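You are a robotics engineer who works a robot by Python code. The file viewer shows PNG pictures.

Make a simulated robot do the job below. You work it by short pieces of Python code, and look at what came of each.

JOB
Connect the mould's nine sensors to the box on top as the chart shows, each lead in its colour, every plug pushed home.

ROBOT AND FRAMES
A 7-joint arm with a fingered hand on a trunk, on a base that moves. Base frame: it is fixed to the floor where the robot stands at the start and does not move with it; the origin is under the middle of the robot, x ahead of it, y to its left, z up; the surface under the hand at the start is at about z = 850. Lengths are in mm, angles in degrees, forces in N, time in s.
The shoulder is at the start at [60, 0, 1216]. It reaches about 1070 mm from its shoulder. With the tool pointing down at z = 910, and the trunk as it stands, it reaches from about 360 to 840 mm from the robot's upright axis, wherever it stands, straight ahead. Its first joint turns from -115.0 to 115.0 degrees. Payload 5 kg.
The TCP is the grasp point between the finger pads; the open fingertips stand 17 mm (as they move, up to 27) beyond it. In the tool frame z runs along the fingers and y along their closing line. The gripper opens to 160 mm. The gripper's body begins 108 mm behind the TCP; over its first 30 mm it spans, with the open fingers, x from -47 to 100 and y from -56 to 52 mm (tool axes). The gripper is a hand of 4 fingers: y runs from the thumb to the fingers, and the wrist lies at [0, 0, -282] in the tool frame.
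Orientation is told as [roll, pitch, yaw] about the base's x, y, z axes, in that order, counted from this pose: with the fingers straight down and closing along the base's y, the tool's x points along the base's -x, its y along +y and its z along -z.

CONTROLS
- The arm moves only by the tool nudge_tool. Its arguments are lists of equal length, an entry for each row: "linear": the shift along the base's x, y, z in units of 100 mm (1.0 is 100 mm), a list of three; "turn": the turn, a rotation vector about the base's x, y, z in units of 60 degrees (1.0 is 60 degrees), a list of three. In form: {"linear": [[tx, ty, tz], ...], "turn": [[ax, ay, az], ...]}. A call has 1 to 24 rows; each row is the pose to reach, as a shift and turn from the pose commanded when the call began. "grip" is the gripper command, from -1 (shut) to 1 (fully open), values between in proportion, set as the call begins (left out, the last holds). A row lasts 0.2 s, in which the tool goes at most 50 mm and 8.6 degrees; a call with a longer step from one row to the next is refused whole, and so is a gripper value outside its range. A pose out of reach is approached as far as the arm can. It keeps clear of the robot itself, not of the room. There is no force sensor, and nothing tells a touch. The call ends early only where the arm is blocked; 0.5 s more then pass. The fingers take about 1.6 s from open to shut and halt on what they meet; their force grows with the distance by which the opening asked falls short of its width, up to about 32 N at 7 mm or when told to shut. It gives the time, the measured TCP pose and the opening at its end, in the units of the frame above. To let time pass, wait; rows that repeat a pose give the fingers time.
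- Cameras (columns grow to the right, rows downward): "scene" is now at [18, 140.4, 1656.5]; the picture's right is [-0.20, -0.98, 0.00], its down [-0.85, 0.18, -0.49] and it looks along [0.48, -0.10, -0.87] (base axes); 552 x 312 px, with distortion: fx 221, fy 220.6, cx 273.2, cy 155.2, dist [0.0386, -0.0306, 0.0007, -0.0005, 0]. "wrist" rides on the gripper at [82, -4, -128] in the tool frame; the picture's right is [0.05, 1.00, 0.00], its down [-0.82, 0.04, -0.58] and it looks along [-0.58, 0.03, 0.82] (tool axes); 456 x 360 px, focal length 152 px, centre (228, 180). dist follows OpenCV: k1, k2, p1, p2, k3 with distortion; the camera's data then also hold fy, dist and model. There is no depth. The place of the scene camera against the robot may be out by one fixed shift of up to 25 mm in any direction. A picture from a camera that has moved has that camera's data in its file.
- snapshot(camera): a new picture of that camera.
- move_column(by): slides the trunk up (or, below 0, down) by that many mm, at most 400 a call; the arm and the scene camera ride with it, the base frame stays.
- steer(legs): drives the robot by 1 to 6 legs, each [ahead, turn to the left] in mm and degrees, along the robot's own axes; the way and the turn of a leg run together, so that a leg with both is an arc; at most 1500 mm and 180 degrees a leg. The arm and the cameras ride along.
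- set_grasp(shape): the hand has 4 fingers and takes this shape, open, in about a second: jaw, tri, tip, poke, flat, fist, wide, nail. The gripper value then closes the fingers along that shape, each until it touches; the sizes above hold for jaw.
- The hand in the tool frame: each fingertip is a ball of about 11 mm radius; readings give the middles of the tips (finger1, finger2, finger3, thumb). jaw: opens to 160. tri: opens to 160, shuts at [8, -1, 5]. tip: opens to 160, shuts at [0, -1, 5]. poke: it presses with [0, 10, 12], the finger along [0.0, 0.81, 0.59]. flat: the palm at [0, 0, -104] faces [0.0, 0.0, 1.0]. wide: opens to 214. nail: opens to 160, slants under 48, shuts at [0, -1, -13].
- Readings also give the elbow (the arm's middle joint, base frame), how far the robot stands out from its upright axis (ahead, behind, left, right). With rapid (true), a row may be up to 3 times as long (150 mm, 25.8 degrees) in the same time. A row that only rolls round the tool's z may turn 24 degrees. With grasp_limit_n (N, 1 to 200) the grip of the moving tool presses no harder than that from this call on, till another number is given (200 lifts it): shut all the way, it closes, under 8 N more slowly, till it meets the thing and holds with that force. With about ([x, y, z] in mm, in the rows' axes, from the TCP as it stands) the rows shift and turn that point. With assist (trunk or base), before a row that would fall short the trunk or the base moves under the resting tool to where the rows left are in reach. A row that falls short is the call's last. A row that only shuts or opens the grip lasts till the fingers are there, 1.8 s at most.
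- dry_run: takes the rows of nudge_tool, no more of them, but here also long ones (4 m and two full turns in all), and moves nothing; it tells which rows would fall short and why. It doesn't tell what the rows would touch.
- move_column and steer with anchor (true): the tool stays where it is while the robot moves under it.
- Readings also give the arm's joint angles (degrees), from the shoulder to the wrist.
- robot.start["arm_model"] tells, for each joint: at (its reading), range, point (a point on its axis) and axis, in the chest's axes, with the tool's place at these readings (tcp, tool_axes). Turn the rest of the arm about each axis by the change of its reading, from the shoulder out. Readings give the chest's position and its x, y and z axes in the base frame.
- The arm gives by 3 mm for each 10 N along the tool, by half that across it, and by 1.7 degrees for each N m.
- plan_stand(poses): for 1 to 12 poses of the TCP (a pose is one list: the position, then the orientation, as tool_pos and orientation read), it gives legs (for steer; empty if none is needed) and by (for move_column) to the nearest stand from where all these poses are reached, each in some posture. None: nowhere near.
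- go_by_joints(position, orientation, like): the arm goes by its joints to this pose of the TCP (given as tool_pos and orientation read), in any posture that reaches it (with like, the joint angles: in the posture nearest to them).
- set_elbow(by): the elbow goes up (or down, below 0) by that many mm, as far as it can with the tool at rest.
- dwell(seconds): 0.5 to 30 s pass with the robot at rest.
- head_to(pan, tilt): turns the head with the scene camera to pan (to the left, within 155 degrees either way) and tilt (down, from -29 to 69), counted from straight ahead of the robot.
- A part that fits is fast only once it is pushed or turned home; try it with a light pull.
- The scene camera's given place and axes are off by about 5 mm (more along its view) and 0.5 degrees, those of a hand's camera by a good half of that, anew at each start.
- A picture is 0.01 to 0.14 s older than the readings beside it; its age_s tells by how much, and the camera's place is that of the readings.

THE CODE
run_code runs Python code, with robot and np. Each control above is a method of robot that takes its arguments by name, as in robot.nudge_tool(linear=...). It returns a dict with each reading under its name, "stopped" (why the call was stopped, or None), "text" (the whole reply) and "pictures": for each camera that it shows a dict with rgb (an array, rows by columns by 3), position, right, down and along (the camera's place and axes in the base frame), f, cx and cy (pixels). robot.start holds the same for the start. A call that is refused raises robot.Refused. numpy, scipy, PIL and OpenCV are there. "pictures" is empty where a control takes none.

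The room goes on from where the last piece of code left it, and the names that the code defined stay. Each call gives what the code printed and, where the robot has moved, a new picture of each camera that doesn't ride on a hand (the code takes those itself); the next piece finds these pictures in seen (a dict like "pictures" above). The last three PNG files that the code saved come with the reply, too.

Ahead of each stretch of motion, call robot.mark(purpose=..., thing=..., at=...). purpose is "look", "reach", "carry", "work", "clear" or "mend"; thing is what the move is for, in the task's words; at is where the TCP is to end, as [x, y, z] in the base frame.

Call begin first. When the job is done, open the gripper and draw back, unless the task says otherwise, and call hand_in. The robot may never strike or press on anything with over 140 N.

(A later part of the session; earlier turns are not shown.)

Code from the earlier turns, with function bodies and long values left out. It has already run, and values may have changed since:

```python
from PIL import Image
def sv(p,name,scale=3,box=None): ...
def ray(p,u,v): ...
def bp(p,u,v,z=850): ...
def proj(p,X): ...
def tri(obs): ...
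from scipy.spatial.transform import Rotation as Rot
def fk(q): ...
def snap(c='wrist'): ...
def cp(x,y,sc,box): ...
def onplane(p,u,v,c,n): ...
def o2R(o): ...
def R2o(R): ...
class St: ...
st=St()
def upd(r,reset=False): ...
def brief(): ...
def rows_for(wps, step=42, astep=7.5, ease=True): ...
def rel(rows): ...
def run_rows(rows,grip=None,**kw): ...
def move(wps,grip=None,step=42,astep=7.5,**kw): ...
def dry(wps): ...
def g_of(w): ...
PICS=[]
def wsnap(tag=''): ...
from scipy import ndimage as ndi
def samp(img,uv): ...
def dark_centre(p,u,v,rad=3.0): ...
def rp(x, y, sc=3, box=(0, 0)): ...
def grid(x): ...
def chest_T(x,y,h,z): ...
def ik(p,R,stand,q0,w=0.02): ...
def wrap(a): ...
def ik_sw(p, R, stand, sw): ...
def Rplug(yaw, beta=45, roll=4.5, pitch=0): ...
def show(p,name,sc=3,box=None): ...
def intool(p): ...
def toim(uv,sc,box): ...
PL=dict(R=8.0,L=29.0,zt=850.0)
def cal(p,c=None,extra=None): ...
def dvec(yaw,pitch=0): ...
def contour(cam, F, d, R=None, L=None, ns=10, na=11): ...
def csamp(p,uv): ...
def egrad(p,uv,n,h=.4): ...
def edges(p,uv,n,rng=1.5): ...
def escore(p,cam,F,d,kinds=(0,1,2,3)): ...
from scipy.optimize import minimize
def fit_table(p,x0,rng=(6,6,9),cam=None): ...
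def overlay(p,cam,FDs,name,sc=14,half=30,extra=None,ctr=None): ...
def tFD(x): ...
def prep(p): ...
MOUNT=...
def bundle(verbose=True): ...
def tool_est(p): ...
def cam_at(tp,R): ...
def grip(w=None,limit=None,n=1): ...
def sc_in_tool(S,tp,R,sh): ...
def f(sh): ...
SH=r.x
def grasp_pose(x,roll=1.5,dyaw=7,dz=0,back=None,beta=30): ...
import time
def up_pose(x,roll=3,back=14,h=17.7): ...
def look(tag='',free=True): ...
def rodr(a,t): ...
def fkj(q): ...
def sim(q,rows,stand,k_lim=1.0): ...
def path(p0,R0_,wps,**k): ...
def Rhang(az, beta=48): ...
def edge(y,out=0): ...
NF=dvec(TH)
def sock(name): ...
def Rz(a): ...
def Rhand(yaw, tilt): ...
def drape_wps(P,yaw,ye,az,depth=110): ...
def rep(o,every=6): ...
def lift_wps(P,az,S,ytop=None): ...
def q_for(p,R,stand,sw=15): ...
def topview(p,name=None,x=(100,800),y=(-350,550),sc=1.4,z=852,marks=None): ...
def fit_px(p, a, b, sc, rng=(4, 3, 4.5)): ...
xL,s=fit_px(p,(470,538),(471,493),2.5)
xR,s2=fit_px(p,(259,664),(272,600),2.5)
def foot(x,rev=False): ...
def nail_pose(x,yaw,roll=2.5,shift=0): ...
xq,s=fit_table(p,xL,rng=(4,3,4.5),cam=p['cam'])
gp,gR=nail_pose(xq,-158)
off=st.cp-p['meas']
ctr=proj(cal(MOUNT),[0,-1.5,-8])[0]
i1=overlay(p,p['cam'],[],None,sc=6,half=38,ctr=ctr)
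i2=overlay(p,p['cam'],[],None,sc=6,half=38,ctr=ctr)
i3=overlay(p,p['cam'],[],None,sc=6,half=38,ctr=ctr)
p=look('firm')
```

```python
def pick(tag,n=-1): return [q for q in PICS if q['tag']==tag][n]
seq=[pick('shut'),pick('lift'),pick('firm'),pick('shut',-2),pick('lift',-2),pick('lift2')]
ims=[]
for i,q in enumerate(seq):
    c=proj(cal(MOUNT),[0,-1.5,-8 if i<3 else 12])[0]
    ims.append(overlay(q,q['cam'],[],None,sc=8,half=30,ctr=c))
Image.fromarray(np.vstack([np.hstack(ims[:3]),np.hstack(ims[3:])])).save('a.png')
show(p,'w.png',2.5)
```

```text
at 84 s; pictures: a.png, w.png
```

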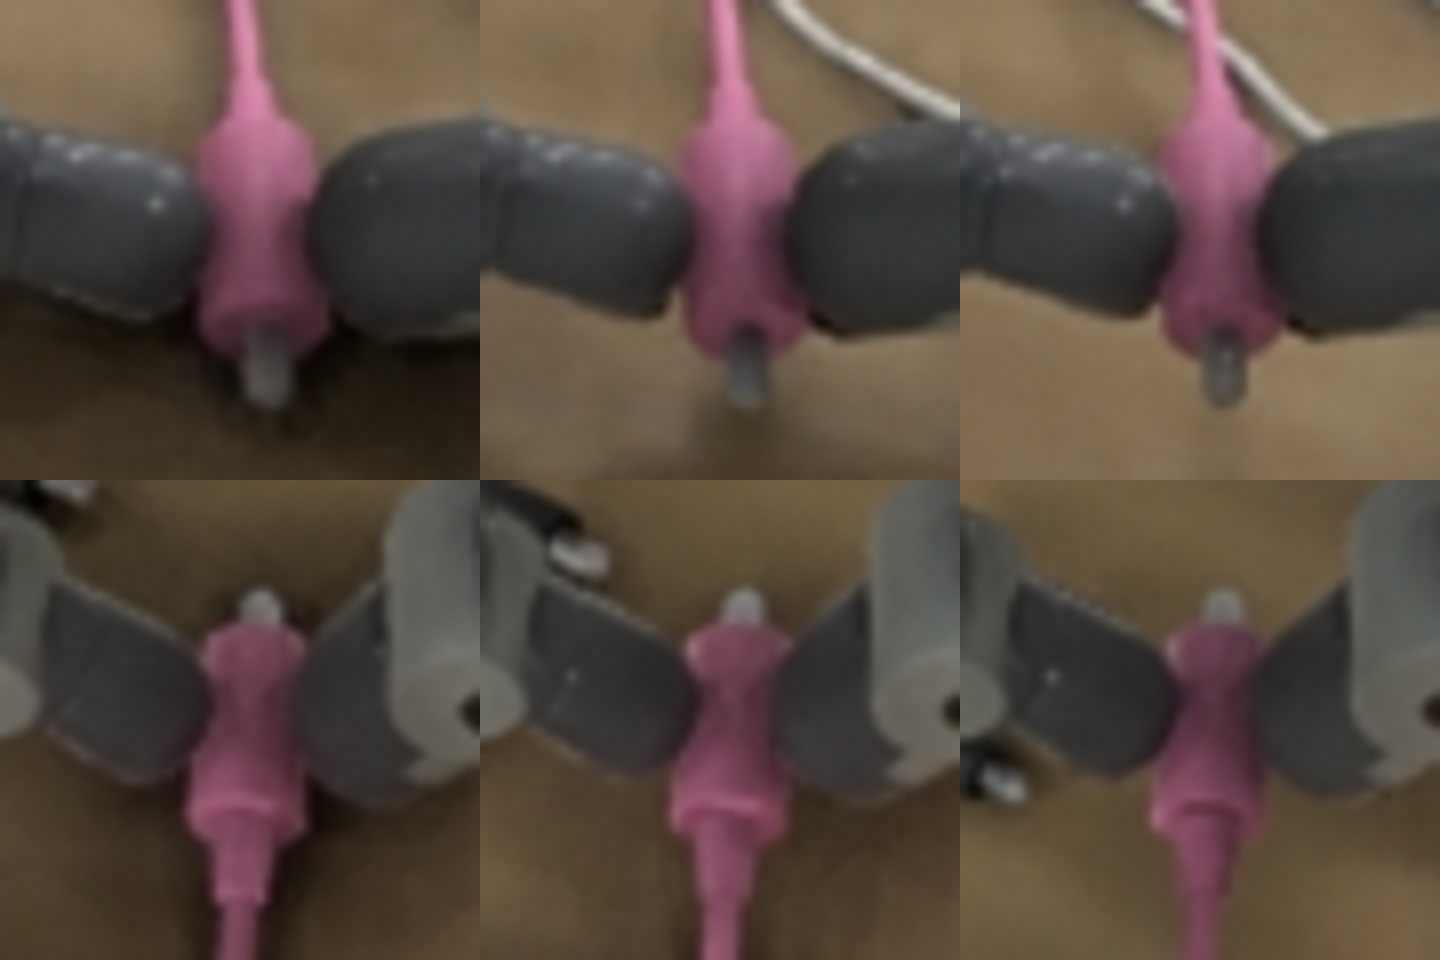

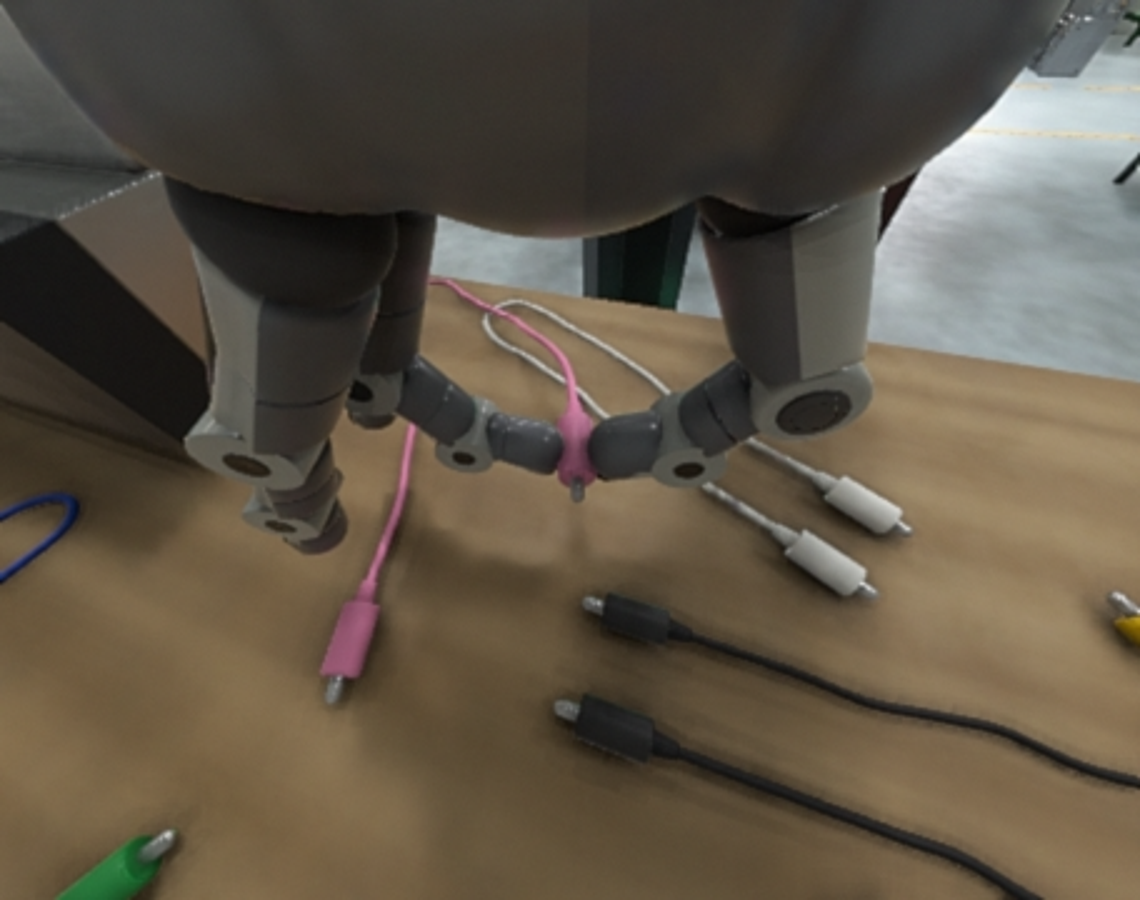

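```python
A=st.cp.copy(); B=np.array([355,50,1020.])
wps=[(A+(B-A)*s,Rhand(-158+160*s,0)) for s in (.33,.66,1)]
o=sim(st.r['joint angles'],rows_for(wps),(-349.6,-103.3,41.9,967)); print(rep(o))
robot.mark(purpose='carry',thing='pink lead, first plug',at=[113,-167,1020])
move(wps); brief(); p=look('turned'); show(p,'a.png',2)
if st.r['width']>5 and not st.r['stopped']:
    r=robot.steer(legs=[[-325,0]]); upd(r,True); brief(); print(r['chest position'])
    p=look('edge'); show(p,'w.png',2)
```

```text
maxerr 0  min|q6| 95  maxstep 7  q4max 59 q1 20..35 q5 -42..-15 q7 -119..36 end [  35.   40.    5.   46.  -42.  115. -119.]
t 88.7 pos [356.0, 50.2, 1019.1] ori [0.1, 0.1, 1.7] w 8.3 cmd-meas [-1.  -0.2  0.9] q [34.1, 41.0, 4.6, 44.9, -41.5, 115.8, -119.4] stop None
t 91.4 pos [114.2, -158.7, 1019.3] ori [0.1, 0.1, 2.3] w 8.3 cmd-meas [0. 0. 0.] q [34.1, 40.9, 4.6, 45.0, -41.4, 115.7, -119.3] stop None
[-590.0, -320.4, 965.7]
at 91 s; pictures: scene, a.png, w.png
```

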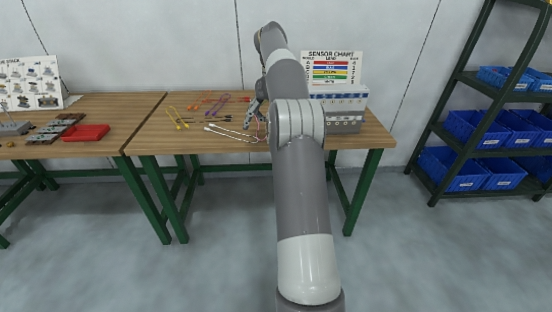

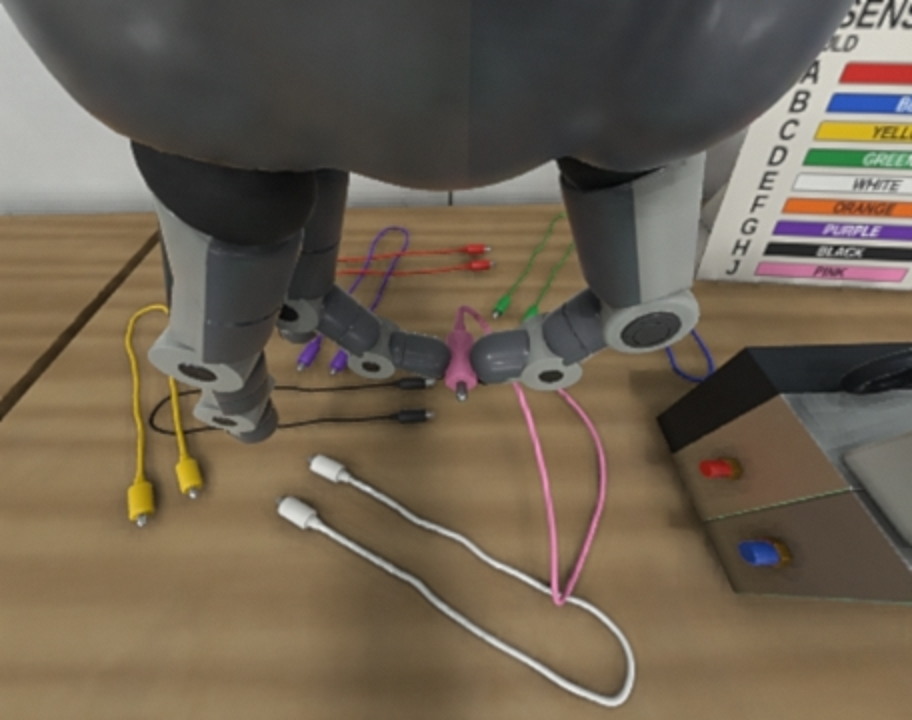

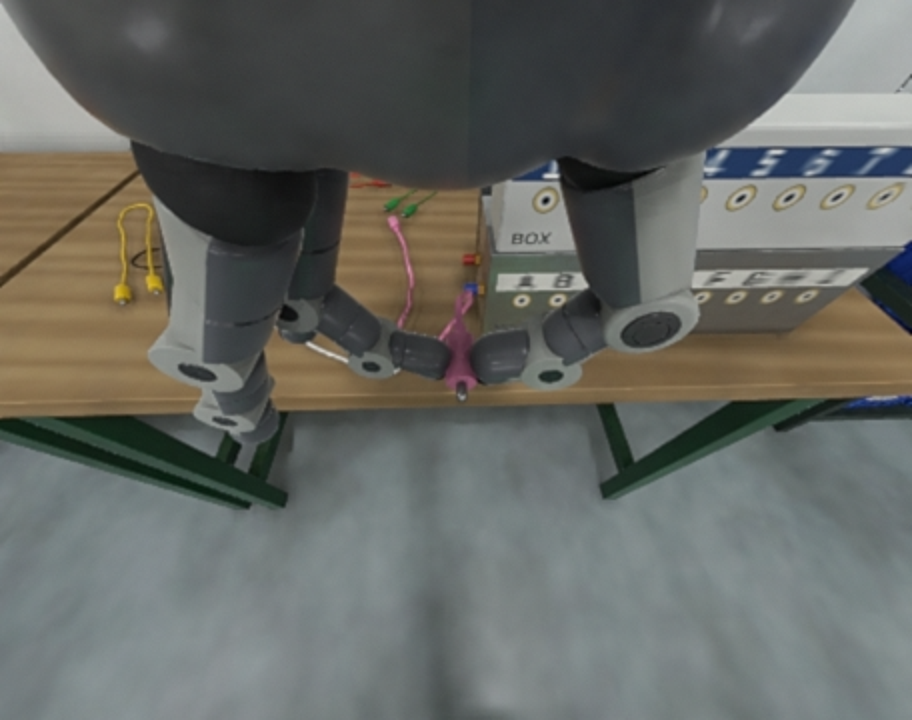

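```python
def stand(): 
    r=st.r; a=r['chest axes'][0]; c=r['chest position']; return (c[0],c[1],np.degrees(np.arctan2(a[1],a[0])),c[2])
def chk(wps,**k):
    o=sim(st.r['joint angles'],rows_for(wps,**k),stand()); print(rep(o) if len(o)>1 else o); return o
wps=[([120,-370,940],Rhand(2,12)),([135,-350,785],Rhand(2,45)),([184,-305,688],Rhand(2,60))]
chk(wps); print(dry(wps))
robot.mark(purpose='carry',thing='pink lead, first plug over the table edge',at=wps[-1][0])
move(wps,step=35); brief(); p=look('draped'); show(p,'w.png',2.5); sv(snap('scene'),'a.png',8,(200,90,380,220))
```

```text
maxerr 0  min|q6| 7  maxstep 17  q4max 115 q1 38..70 q5 -37..12 q7 -120..-99 end [ 66.  53.  23. 111.  12. -46. -99.]
every row is in reach
fingertips at the last pose, as now bent (base frame): [[169.0, -209.0, 660.0], [173.0, -292.0, 694.0], [200.0, -209.0, 712.0], [172.0, -324.0, 695.0]]
t 95.0 pos [184.2, -305.5, 689.5] ori [-0.2, -59.6, 2.0] w 7.9 cmd-meas [-0.2  0.5 -1.5] q [66.3, 52.7, 23.2, 110.8, 11.9, -45.4, -99.6] stop None
at 95 s; pictures: scene, w.png, a.png
```

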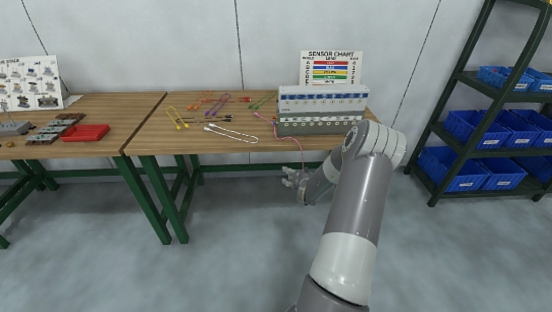

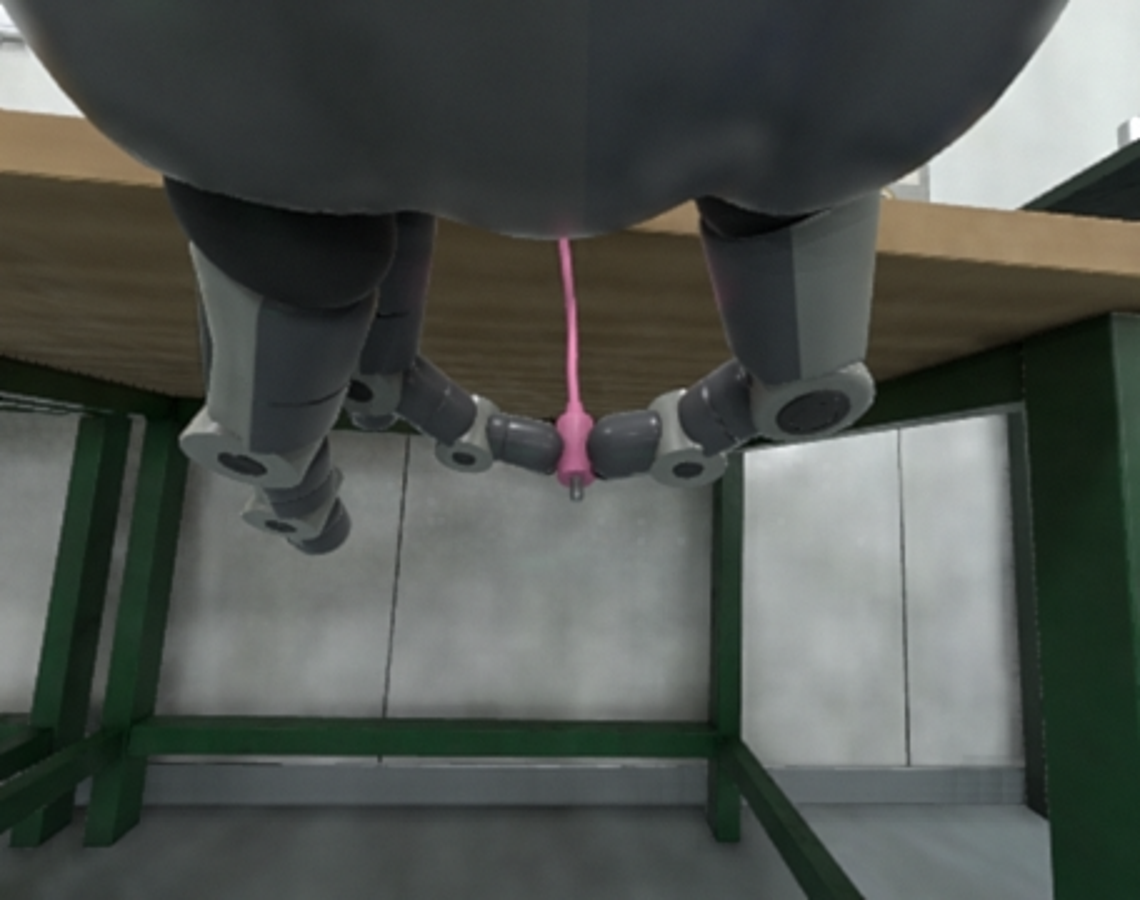

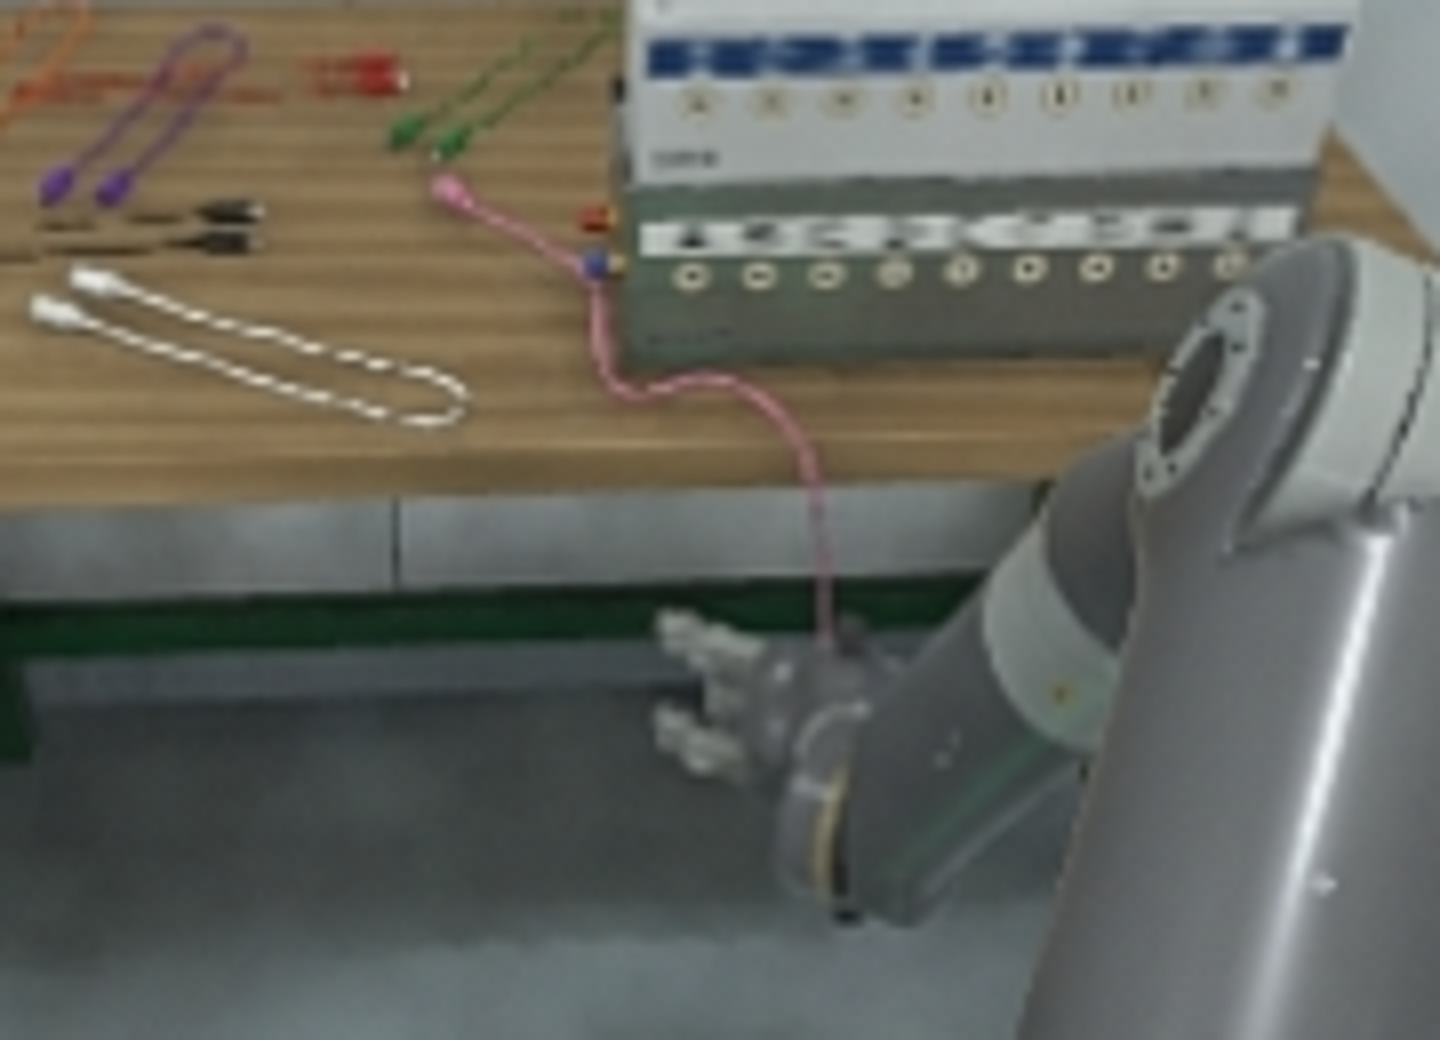

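```python
robot.mark(purpose='clear',thing='pink lead, first plug',at=list(st.cp))
grip(40,limit=200); 
ims=[look('rel')['rgb']]
upd(robot.set_grasp(shape='tip')); brief()
for i in range(5):
    time.sleep(.3); ims.append(snap()['rgb'])
Image.fromarray(np.vstack([np.hstack([np.rot90(a,2)[60:300,128:328] for a in ims[:3]]),np.hstack([np.rot90(a,2)[60:300,128:328] for a in ims[3:]])])).resize((1200,960),Image.BICUBIC).save('w.png')
sv(snap('scene'),'a.png',8,(200,90,380,220))
```

```text
t 97.8 pos [185.6, -306.5, 689.0] ori [-0.1, -59.6, 2.0] w 158.0 cmd-meas [-1.6  1.5 -1. ] q [66.2, 52.7, 23.2, 110.8, 11.8, -45.3, -99.5] stop None
at 101 s; pictures: scene, w.png, a.png
```

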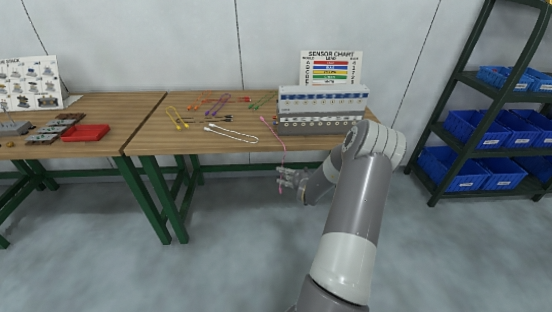

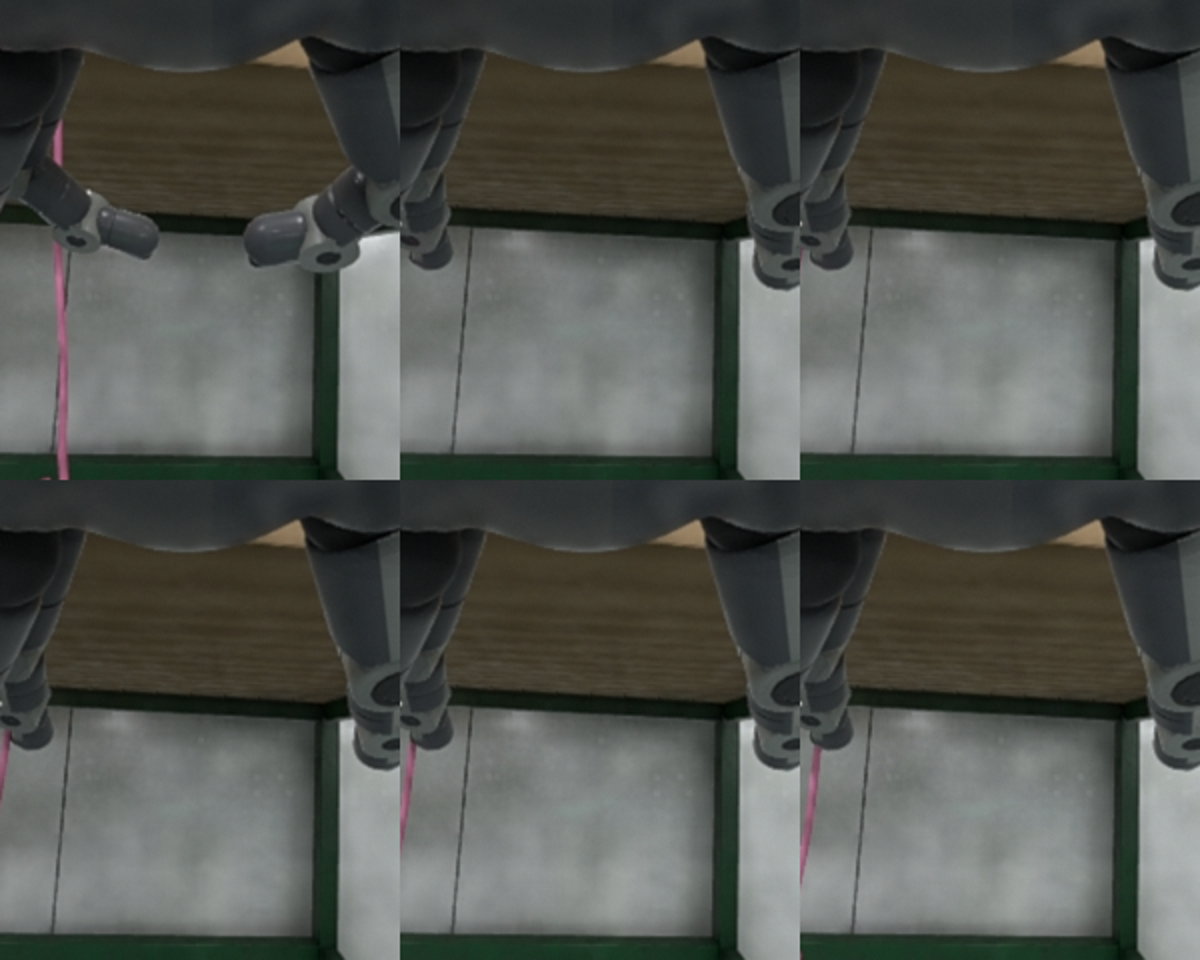

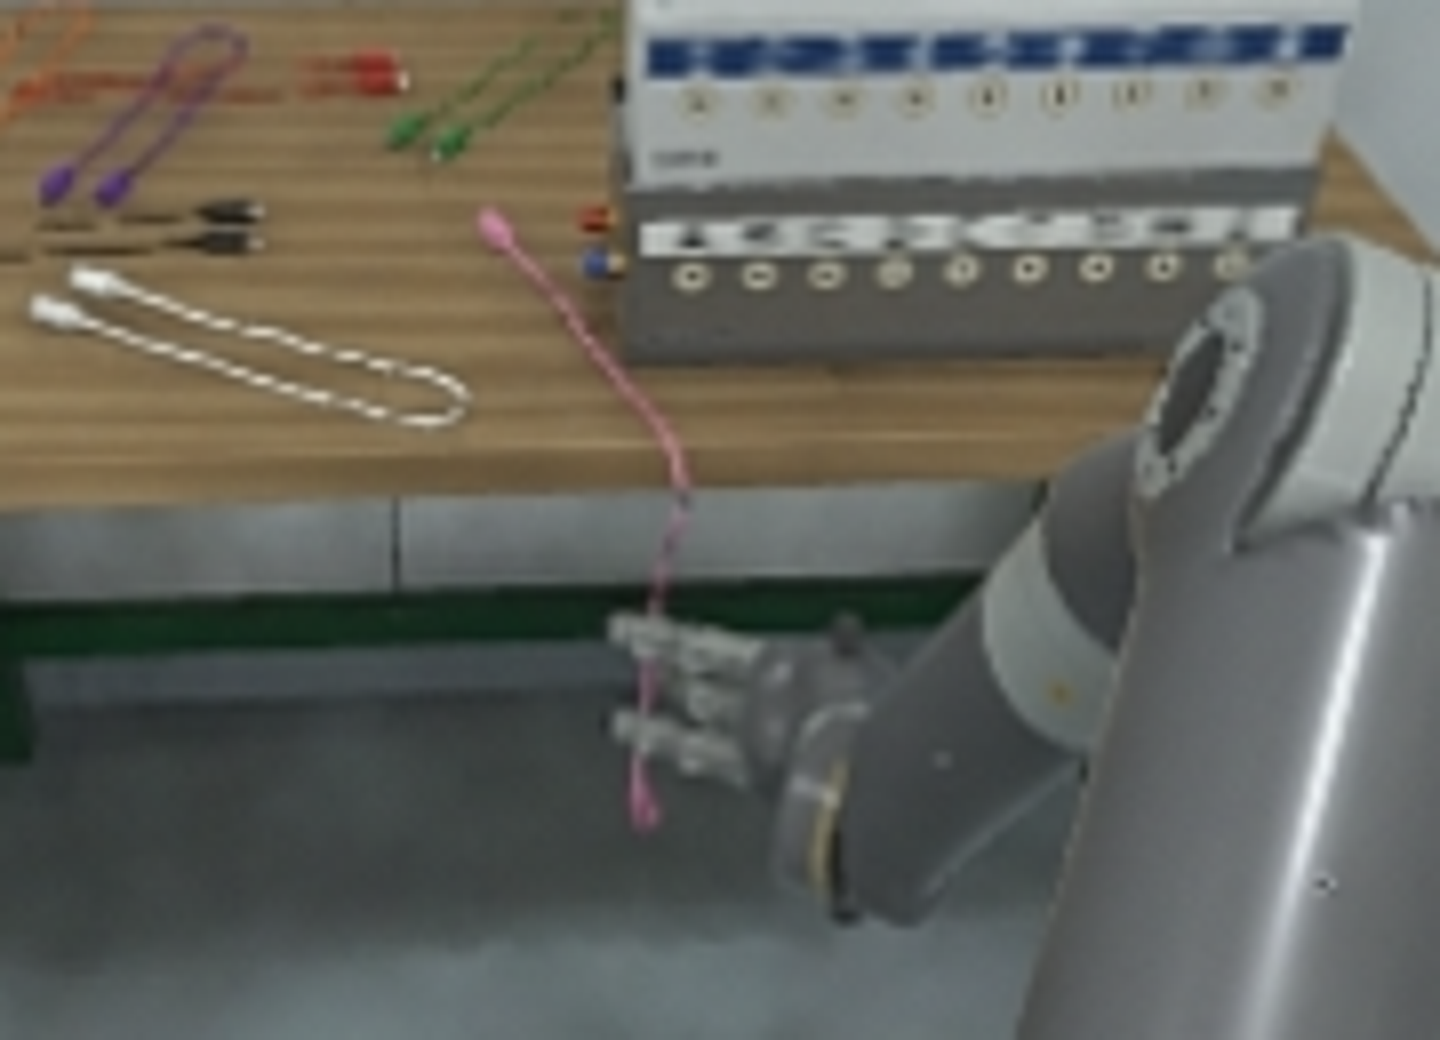

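```python
AZ=7; a=dvec(AZ); Ph=np.array([196,-203,570.])
R1=Rhang(AZ); zt=R1[:,2]
Rs=lambda s: Rot.from_rotvec(zt*np.radians(-180*s)).as_matrix()@R1
A=np.array([70,-290,675.]); B=Ph-140*a+[0,0,30]
wps=[(A,Rs(1))]+[(A+(B-A)*s,Rs(1-s)) for s in (.33,.66,1)]
chk(wps,astep=20)
robot.mark(purpose='reach',thing='pink lead, hanging plug',at=list(Ph))
def move(wps,grip=None,step=42,astep=7.5,**kw):
    return run_rows(rows_for(wps,step,astep),grip,**kw)
move(wps,grip=g_of(40),astep=8.3); brief(); pA=look('hangA'); show(pA,'w.png',2.5); sv(snap('scene'),'a.png',8,(200,90,380,220))
```

```text
maxerr 0  min|q6| 26  maxstep 14  q4max 124 q1 66..95 q5 9..50 q7 -105..16 end [ 95.  86.  64. 122.  50. -65.  16.]
t 107.6 pos [57.6, -220.7, 600.7] ori [0.2, 41.9, -172.7] w 40.0 cmd-meas [-0.56  0.64 -0.7 ] q [95.2, 85.8, 63.9, 122.0, 49.6, -64.3, 15.4] stop None
at 108 s; pictures: scene, w.png, a.png
```

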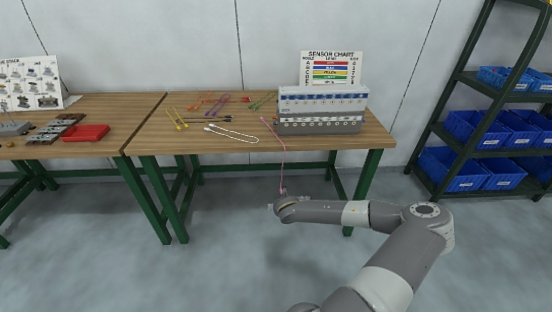

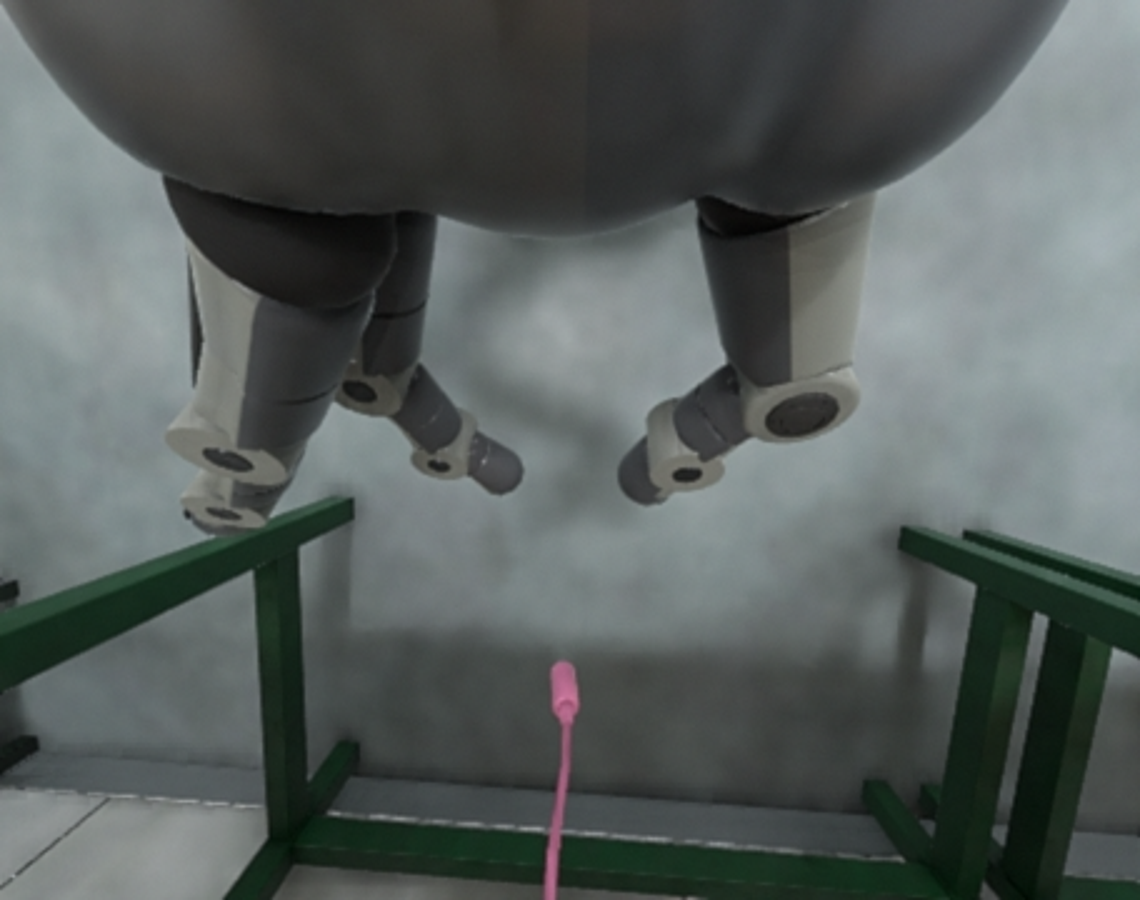

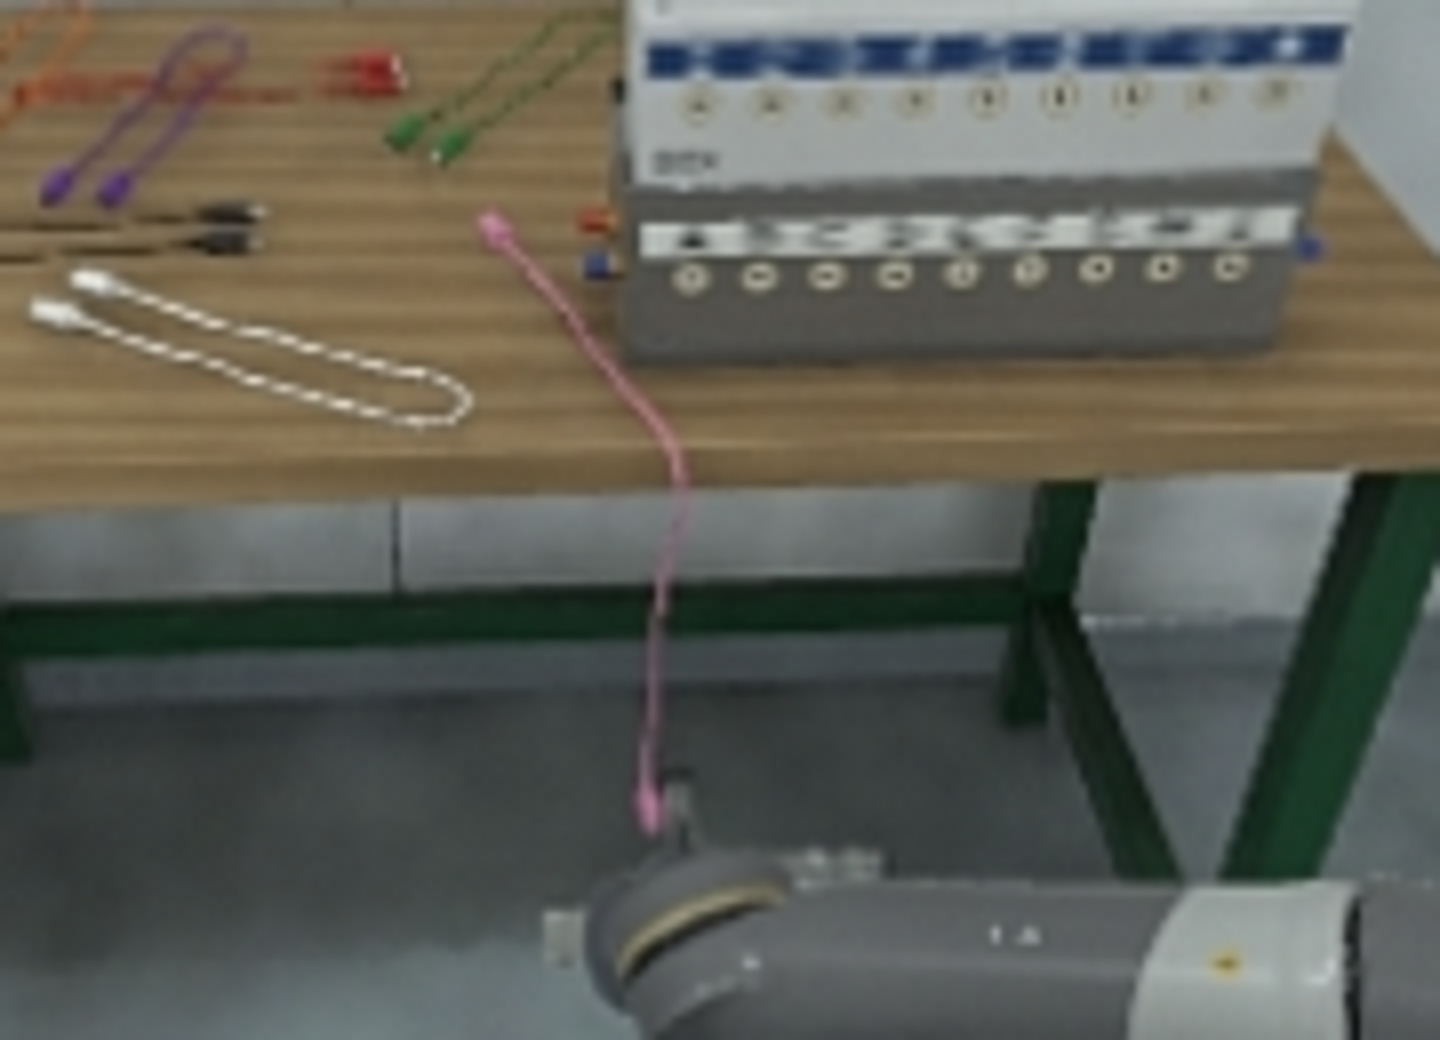

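```python
def hFD(x):
    d=np.array([np.tan(np.radians(x[3])),np.tan(np.radians(x[4])),-1.]); d/=np.linalg.norm(d)
    return x[:3]+d*PL['L']/2,d
def nm(f,x0,steps,it=2):
    x=np.array(x0,float)
    for i in range(it):
        r=minimize(f,x,method='Nelder-Mead',options=dict(initial_simplex=x+np.r_[np.zeros((1,len(x))),np.diag(steps)],xatol=.03,fatol=1e-4,maxfev=900)); x=r.x
    return x,r.fun
def fit_hang(ps,x0,prior=None,starts=10,spread=(3,3,3,5,5),seed=0):
    rs=np.random.RandomState(seed)
    def f(x):
        s=-np.mean([escore(p,p['cam'],*hFD(x)) for p in ps])
        if prior is not None: s+=.05*np.sum(((x-prior[0])/prior[1])**2)
        return s
    C=[np.array(x0,float)]+[x0+rs.randn(5)*spread for i in range(300)]
    C.sort(key=f); out=[nm(f,c,[1,1,1,3,3],1) for c in C[:starts]]; out.sort(key=lambda t:t[1])
    return out[0][0],-out[0][1],np.array([o[0] for o in out[:4]])
def colmask(p,col):
    im=p['rgb'].astype(float); r,g,b=im[...,0],im[...,1],im[...,2]
    return {'pink':(r>1.25*g)&(b>1.05*g)&(r>70)}[col]
for i in range(4):
    time.sleep(.25); q=snap(); m=colmask(q,'pink')[60:130,200:260]; print(ndi.center_of_mass(m),m.sum())
Sx=snap('scene'); Sx['position']=np.array(Sx['position'])+Rz(41.9+12.5)@SH
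X,e=tri([(pA['cam'],*rp(564,686,2.5)),(Sx,*cp(650,807,8,(200,90)))]); print(X,e)
xh,s,alt=fit_hang([pA],np.r_[X,0,0],prior=(np.r_[X,0,0],np.array([4,4,4,8,8]))); print(xh,s,alt)
overlay(pA,pA['cam'],[hFD(xh)],'a.png',sc=16,half=25);
```

```text
(np.float64(19.197411003236247), np.float64(29.576051779935273)) 309
(np.float64(19.282467532467532), np.float64(29.542207792207794)) 308
(np.float64(19.376205787781352), np.float64(29.559485530546624)) 311
(np.float64(19.281553398058254), np.float64(29.588996763754047)) 309
[ 236.07 -197.41  499.04] [array([0.1, 0.1]), array([-0., -0.])]
[ 232.68 -197.96  500.73    2.56   -4.85] 5.536662028068589 [[ 232.68 -197.96  500.73    2.56   -4.85]
 [ 232.68 -197.96  500.73    2.56   -4.84]
 [ 232.69 -197.95  500.73    2.56   -4.85]
 [ 232.69 -197.96  500.72    2.57   -4.83]]
at 108 s; pictures: a.png
```

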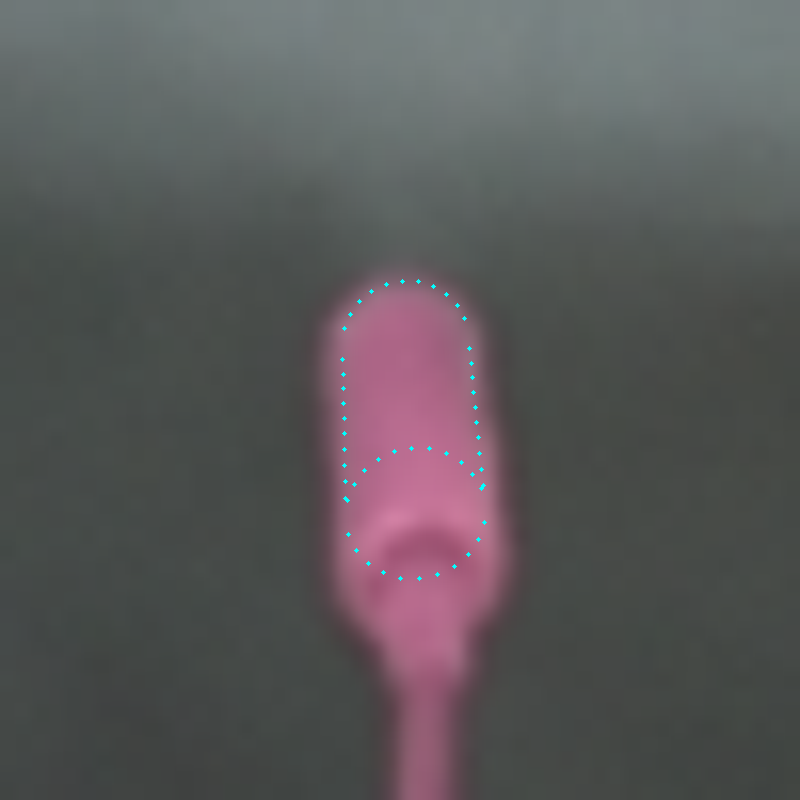

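```python
X=onplane(pA['cam'],*rp(564,686,2.5),np.r_[edge(-200),0]-[0,0,0],NF); print(X)
tg=X-48*a+[0,0,25]
move([(tg,R1)]); brief(); pB=look('hangB'); show(pB,'w.png',2.5)
```

```text
[ 195.76 -201.4   550.05]
t 108.7 pos [148.1, -207.2, 578.3] ori [0.2, 41.8, -172.8] w 40.0 cmd-meas [ 0.02 -0.05 -3.25] q [86.2, 87.5, 64.1, 104.8, 53.3, -55.8, 6.8] stop None
at 109 s; pictures: scene, w.png
```

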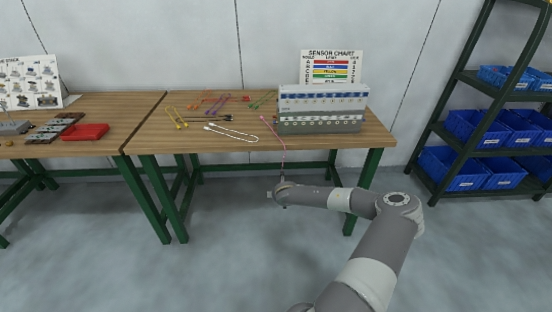

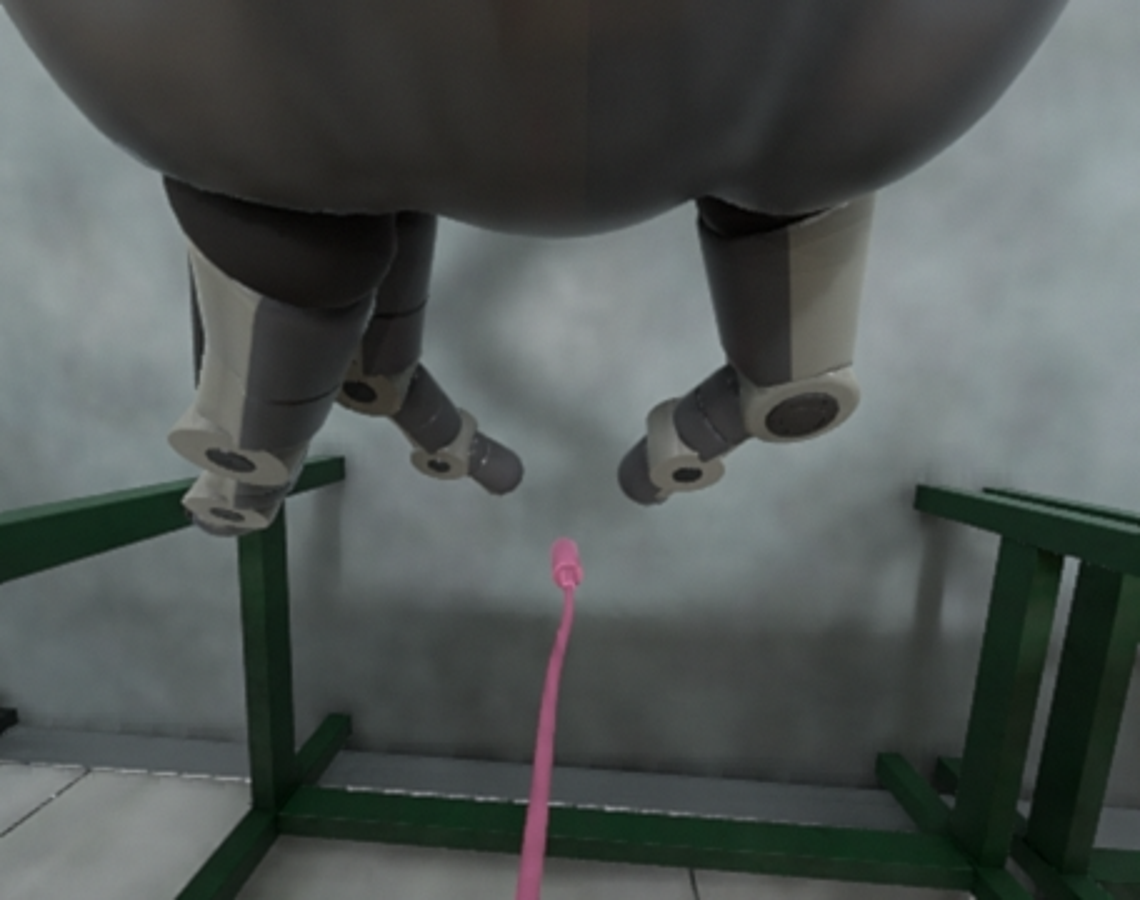

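```python
PD=dict(R=7.5,L=28.,r1=5.,r2=3.3,Lr=11.,rp=2.7,Lp=7.,Lt=3.,rt=1.2,rc=2.2,blur=.65)
def cone_hit(o,D,A,d,l,ra,rb):
    # frustum from A along d, radius ra -> rb; returns t, normal, is_cap
    k=(rb-ra)/l; w=o-A; s0=w@d; ds=D@d; wp=w-s0*d; Dp=D-ds[:,None]*d
    r0=ra+k*s0; a=(Dp*Dp).sum(1)-(k*ds)**2; b=Dp@wp-r0*k*ds; c=wp@wp-r0*r0
    disc=b*b-a*c; ok=disc>0; sq=np.sqrt(np.where(ok,disc,0)); t=np.full(len(D),np.inf)
    for sg in(1,-1):
        tt=(-b+sg*sq)/a; s=s0+tt*ds; m=ok&(s>=0)&(s<=l)&(tt>0)&(tt<t); t=np.where(m,tt,t)
    tf=np.where(np.isfinite(t),t,0); n=wp+tf[:,None]*Dp; n/=np.linalg.norm(n,axis=1)[:,None]+1e-9; n=(n-k*d)/np.hypot(1,k); cap=np.zeros(len(D),bool)
    for s,r,sg in((0,ra,-1),(l,rb,1)):
        tt=(s-s0)/ds; q=wp+tt[:,None]*Dp; m=((q*q).sum(1)<=r*r)&(tt<t)&(tt>0); t=np.where(m,tt,t); n[m]=sg*d; cap|=m
    return t,n,cap
class Win:
    def __init__(s,p,cam,F,d,pad=4,ss=4,occl=None):
        s.p,s.cam,s.ss=p,cam,ss
        uv=proj(cam,[F+d*11,F,F-d*PD['L'],F-d*(PD['L']+PD['Lr'])]); dep=(F-d*PD['L']-cam['position'])@cam['along']; r=PD['R']*cam['f']/dep*1.25+pad
        s.u0,s.v0=np.maximum(np.floor(uv.min(0)-r),0).astype(int); s.u1,s.v1=np.minimum(np.ceil(uv.max(0)+r),[455,359]).astype(int)
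        us=(np.arange((s.u1-s.u0)*ss)+.5)/ss-.5+s.u0; vs=(np.arange((s.v1-s.v0)*ss)+.5)/ss-.5+s.v0; U,V=np.meshgrid(us,vs); s.sh=U.shape
        D=cam['along']+((U.ravel()-cam['cx'])/cam['f'])[:,None]*cam['right']+((V.ravel()-cam['cy'])/cam['f'])[:,None]*cam['down']; s.D=D/np.linalg.norm(D,axis=1)[:,None]
        s.im=p['rgb'][s.v0:s.v1,s.u0:s.u1].astype(float); s.ycc=s.im@np.array([[.299,-.169,.5],[.587,-.331,-.419],[.114,.5,-.081]])
        s.balls=occl or []
        s.tb=[]
        for c,r in s.balls:
            w=cam['position']-c; b=s.D@w; disc=b*b-w@w+r*r; s.tb.append(np.where(disc>0,-b-np.sqrt(np.abs(disc)),np.inf))
        f=s.feats(F,d)[0]; core=(f[...,0]+f[...,6]+f[...,7])>.3
        s.mask=ndi.distance_transform_edt(~core)<=pad-.5
        tail=proj(cam,F-d*(PD['L']+PD['Lr']+5))[0]; Ug,Vg=np.meshgrid(np.arange(s.u0,s.u1),np.arange(s.v0,s.v1))
        s.mask&=~((np.hypot(Ug-tail[0],Vg-tail[1])<pad+1.5)&~core)
        s.X=np.stack([np.ones_like(Ug),(Ug-Ug.mean())/10,(Vg-Vg.mean())/10],-1)
        s.w=np.ones(s.mask.sum())
    def feats(s,F,d):
        o=s.cam['position'];P=PD; parts=[cone_hit(o,s.D,F,-d,P['L'],P['R'],P['R']),cone_hit(o,s.D,F-d*P['L'],-d,P['Lr'],P['r1'],P['r2']),cone_hit(o,s.D,F,d,P['Lp'],P['rp'],P['rp']),cone_hit(o,s.D,F+d*P['Lp'],d,P['Lt'],P['rp'],P['rt']),cone_hit(o,s.D,F-d*(P['L']+P['Lr']),-d,8,P['rc'],P['rc'])]
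        T=np.array([a[0] for a in parts]+s.tb); i=T.argmin(0); i[~np.isfinite(T.min(0))]=-1
        v=F-o; e2=np.cross(d,v); e2/=np.linalg.norm(e2); e1=np.cross(e2,d)
        side=(i==0)&~parts[0][2]; n=parts[0][1]; a,b=n@e1,n@e2; ax=((o-F)@d+np.where(side,T[0],0)*(s.D@d))/P['L']+.5
        rel=(i==1)&~parts[1][2]; nr=parts[1][1]
        ch=[side,side*a,side*b,side*a*b,side*b*b,side*ax,(i==0)&parts[0][2],i==1,rel*(nr@e1),rel*(nr@e2),(i==1)&parts[1][2],i==4,(i==2)|(i==3)]+[i==5+k for k in range(len(s.tb))]+[i>=0]
        f=np.stack(ch,-1).astype(np.float32).reshape(s.sh[0]//s.ss,s.ss,s.sh[1]//s.ss,s.ss,-1).mean((1,3))
        return ndi.gaussian_filter(f,(P['blur'],P['blur'],0),mode='nearest'),ndi.gaussian_filter(f,(1.25,1.25,0),mode='nearest')
    def res(s,F,d,img=False):
        fs=s.feats(F,d); out=[];rec=np.zeros_like(s.ycc)
        for f,cs in ((fs[0],[0]),(fs[1],[1,2])):
            A0=np.concatenate([f[...,:-1],(1-f[...,-1:])*s.X],-1); A=A0[s.mask]*s.w[:,None]; y=s.ycc[s.mask][:,cs]*s.w[:,None]
            lam=np.full(A.shape[1],.003); lam[[1,2,3,4,5,8,9]]=.05 if cs==[0] else 2
            co=np.linalg.solve(A.T@A+np.diag(lam),A.T@y); out.append(y-A@co); rec[...,cs]=A0@co
        if img: return rec
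        return np.concatenate(out,1)
    def view(s,F,d,sc=10):
        rec=s.res(F,d,True)@np.linalg.inv(np.array([[.299,-.169,.5],[.587,-.331,-.419],[.114,.5,-.081]])); rec[~s.mask]=s.im[~s.mask]*.5
        im=np.hstack([np.rot90(s.im,2),np.rot90(rec,2)]); return np.array(Image.fromarray(np.clip(im,0,255).astype(np.uint8)).resize((im.shape[1]*sc,im.shape[0]*sc),Image.BICUBIC))
def gn(fun,x0,h,it=10,prior=None,wins=None):
    x=np.array(x0,float);h=np.array(h,float)
    def F(x):
        r=fun(x)/8
        return r if prior is None else np.r_[r,3*(x-prior[0])/prior[1]]
    r=F(x)
    for k in range(it):
        J=np.stack([(F(x+np.eye(len(x))[i]*h[i])-F(x-np.eye(len(x))[i]*h[i]))/2 for i in range(len(x))],1)
        dx=-np.linalg.solve(J.T@J+1e-3*np.eye(len(x)),J.T@r); dx*=min(1,10/abs(dx).max()); best=None
        for s in(2,1,.4):
            r2=F(x+s*dx*h)
            if r2@r2<r@r and (best is None or r2@r2<best[1]@best[1]): best=(s,r2)
        if best is None: break
        x=x+best[0]*dx*h; r=best[1]
        if abs(dx*best[0]).max()<.08: break
    sd=np.sqrt(np.diag(np.linalg.inv(J.T@J+1e-6*np.eye(len(x)))))*h*np.std(r)*3
    return x,np.std(r)*8,sd
def tile(ims,name):
    H=max(i.shape[0] for i in ims); Image.fromarray(np.hstack([np.pad(i,((0,H-i.shape[0]),(0,4),(0,0))) for i in ims])).save(name)
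# size calibration on table pictures
pt=pick('find pink'); pa=pick('above'); pb=pick('above',-2)
jobs=[(pt,xR),(pa,xq),(pb,np.array([424.4,36.2,36.1])),(pt,fit_px(pt,(937,558),(983,604),2.5)[0]),(pt,fit_px(pt,(690,565),(645,537),2.5)[0])]
t0=time.time(); Ws=[Win(q,q['cam'],*tFD(x)) for q,x in jobs]
keys=['R','L','r1','r2','Lr','rp','Lp','blur']
def fun(x):
    PD.update(dict(zip(keys,x[:8]))); PL['R']=PD['R'];PL['L']=PD['L']
    return np.concatenate([w.res(*tFD(x[8+3*i:11+3*i])).ravel() for i,w in enumerate(Ws)])
x,rms,sd=gn(fun,np.r_[[PD[k] for k in keys],np.concatenate([j[1] for j in jobs])],[.15,.3,.2,.2,.4,.2,.4,.05]+[.25,.25,1]*5,it=6); fun(x)
print(PD,rms,sd[:8],x[8:],time.time()-t0)
tile([w.view(*tFD(x[8+3*i:11+3*i]),sc=5) for i,w in enumerate(Ws[:4])],'a.png')
```

```text
{'R': np.float64(7.355614609171984), 'L': np.float64(27.903687288786205), 'r1': np.float64(4.364577595565454), 'r2': np.float64(3.3882452978853825), 'Lr': np.float64(11.18169114002012), 'rp': np.float64(1.6126922390682588), 'Lp': np.float64(6.478666739234071), 'Lt': 3.0, 'rt': 1.2, 'rc': 2.2, 'blur': np.float64(0.5673654017068875)} 4.634193296762215 [0.05 0.1  0.14 0.13 0.27 0.07 0.49 0.02] [ 461.1   -10.33   31.98  367.57   54.89   28.07  424.58   36.28   35.83  300.57  328.35 -143.61  342.92  171.44   72.17] 98.53934955596924
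at 109 s; pictures: a.png
```

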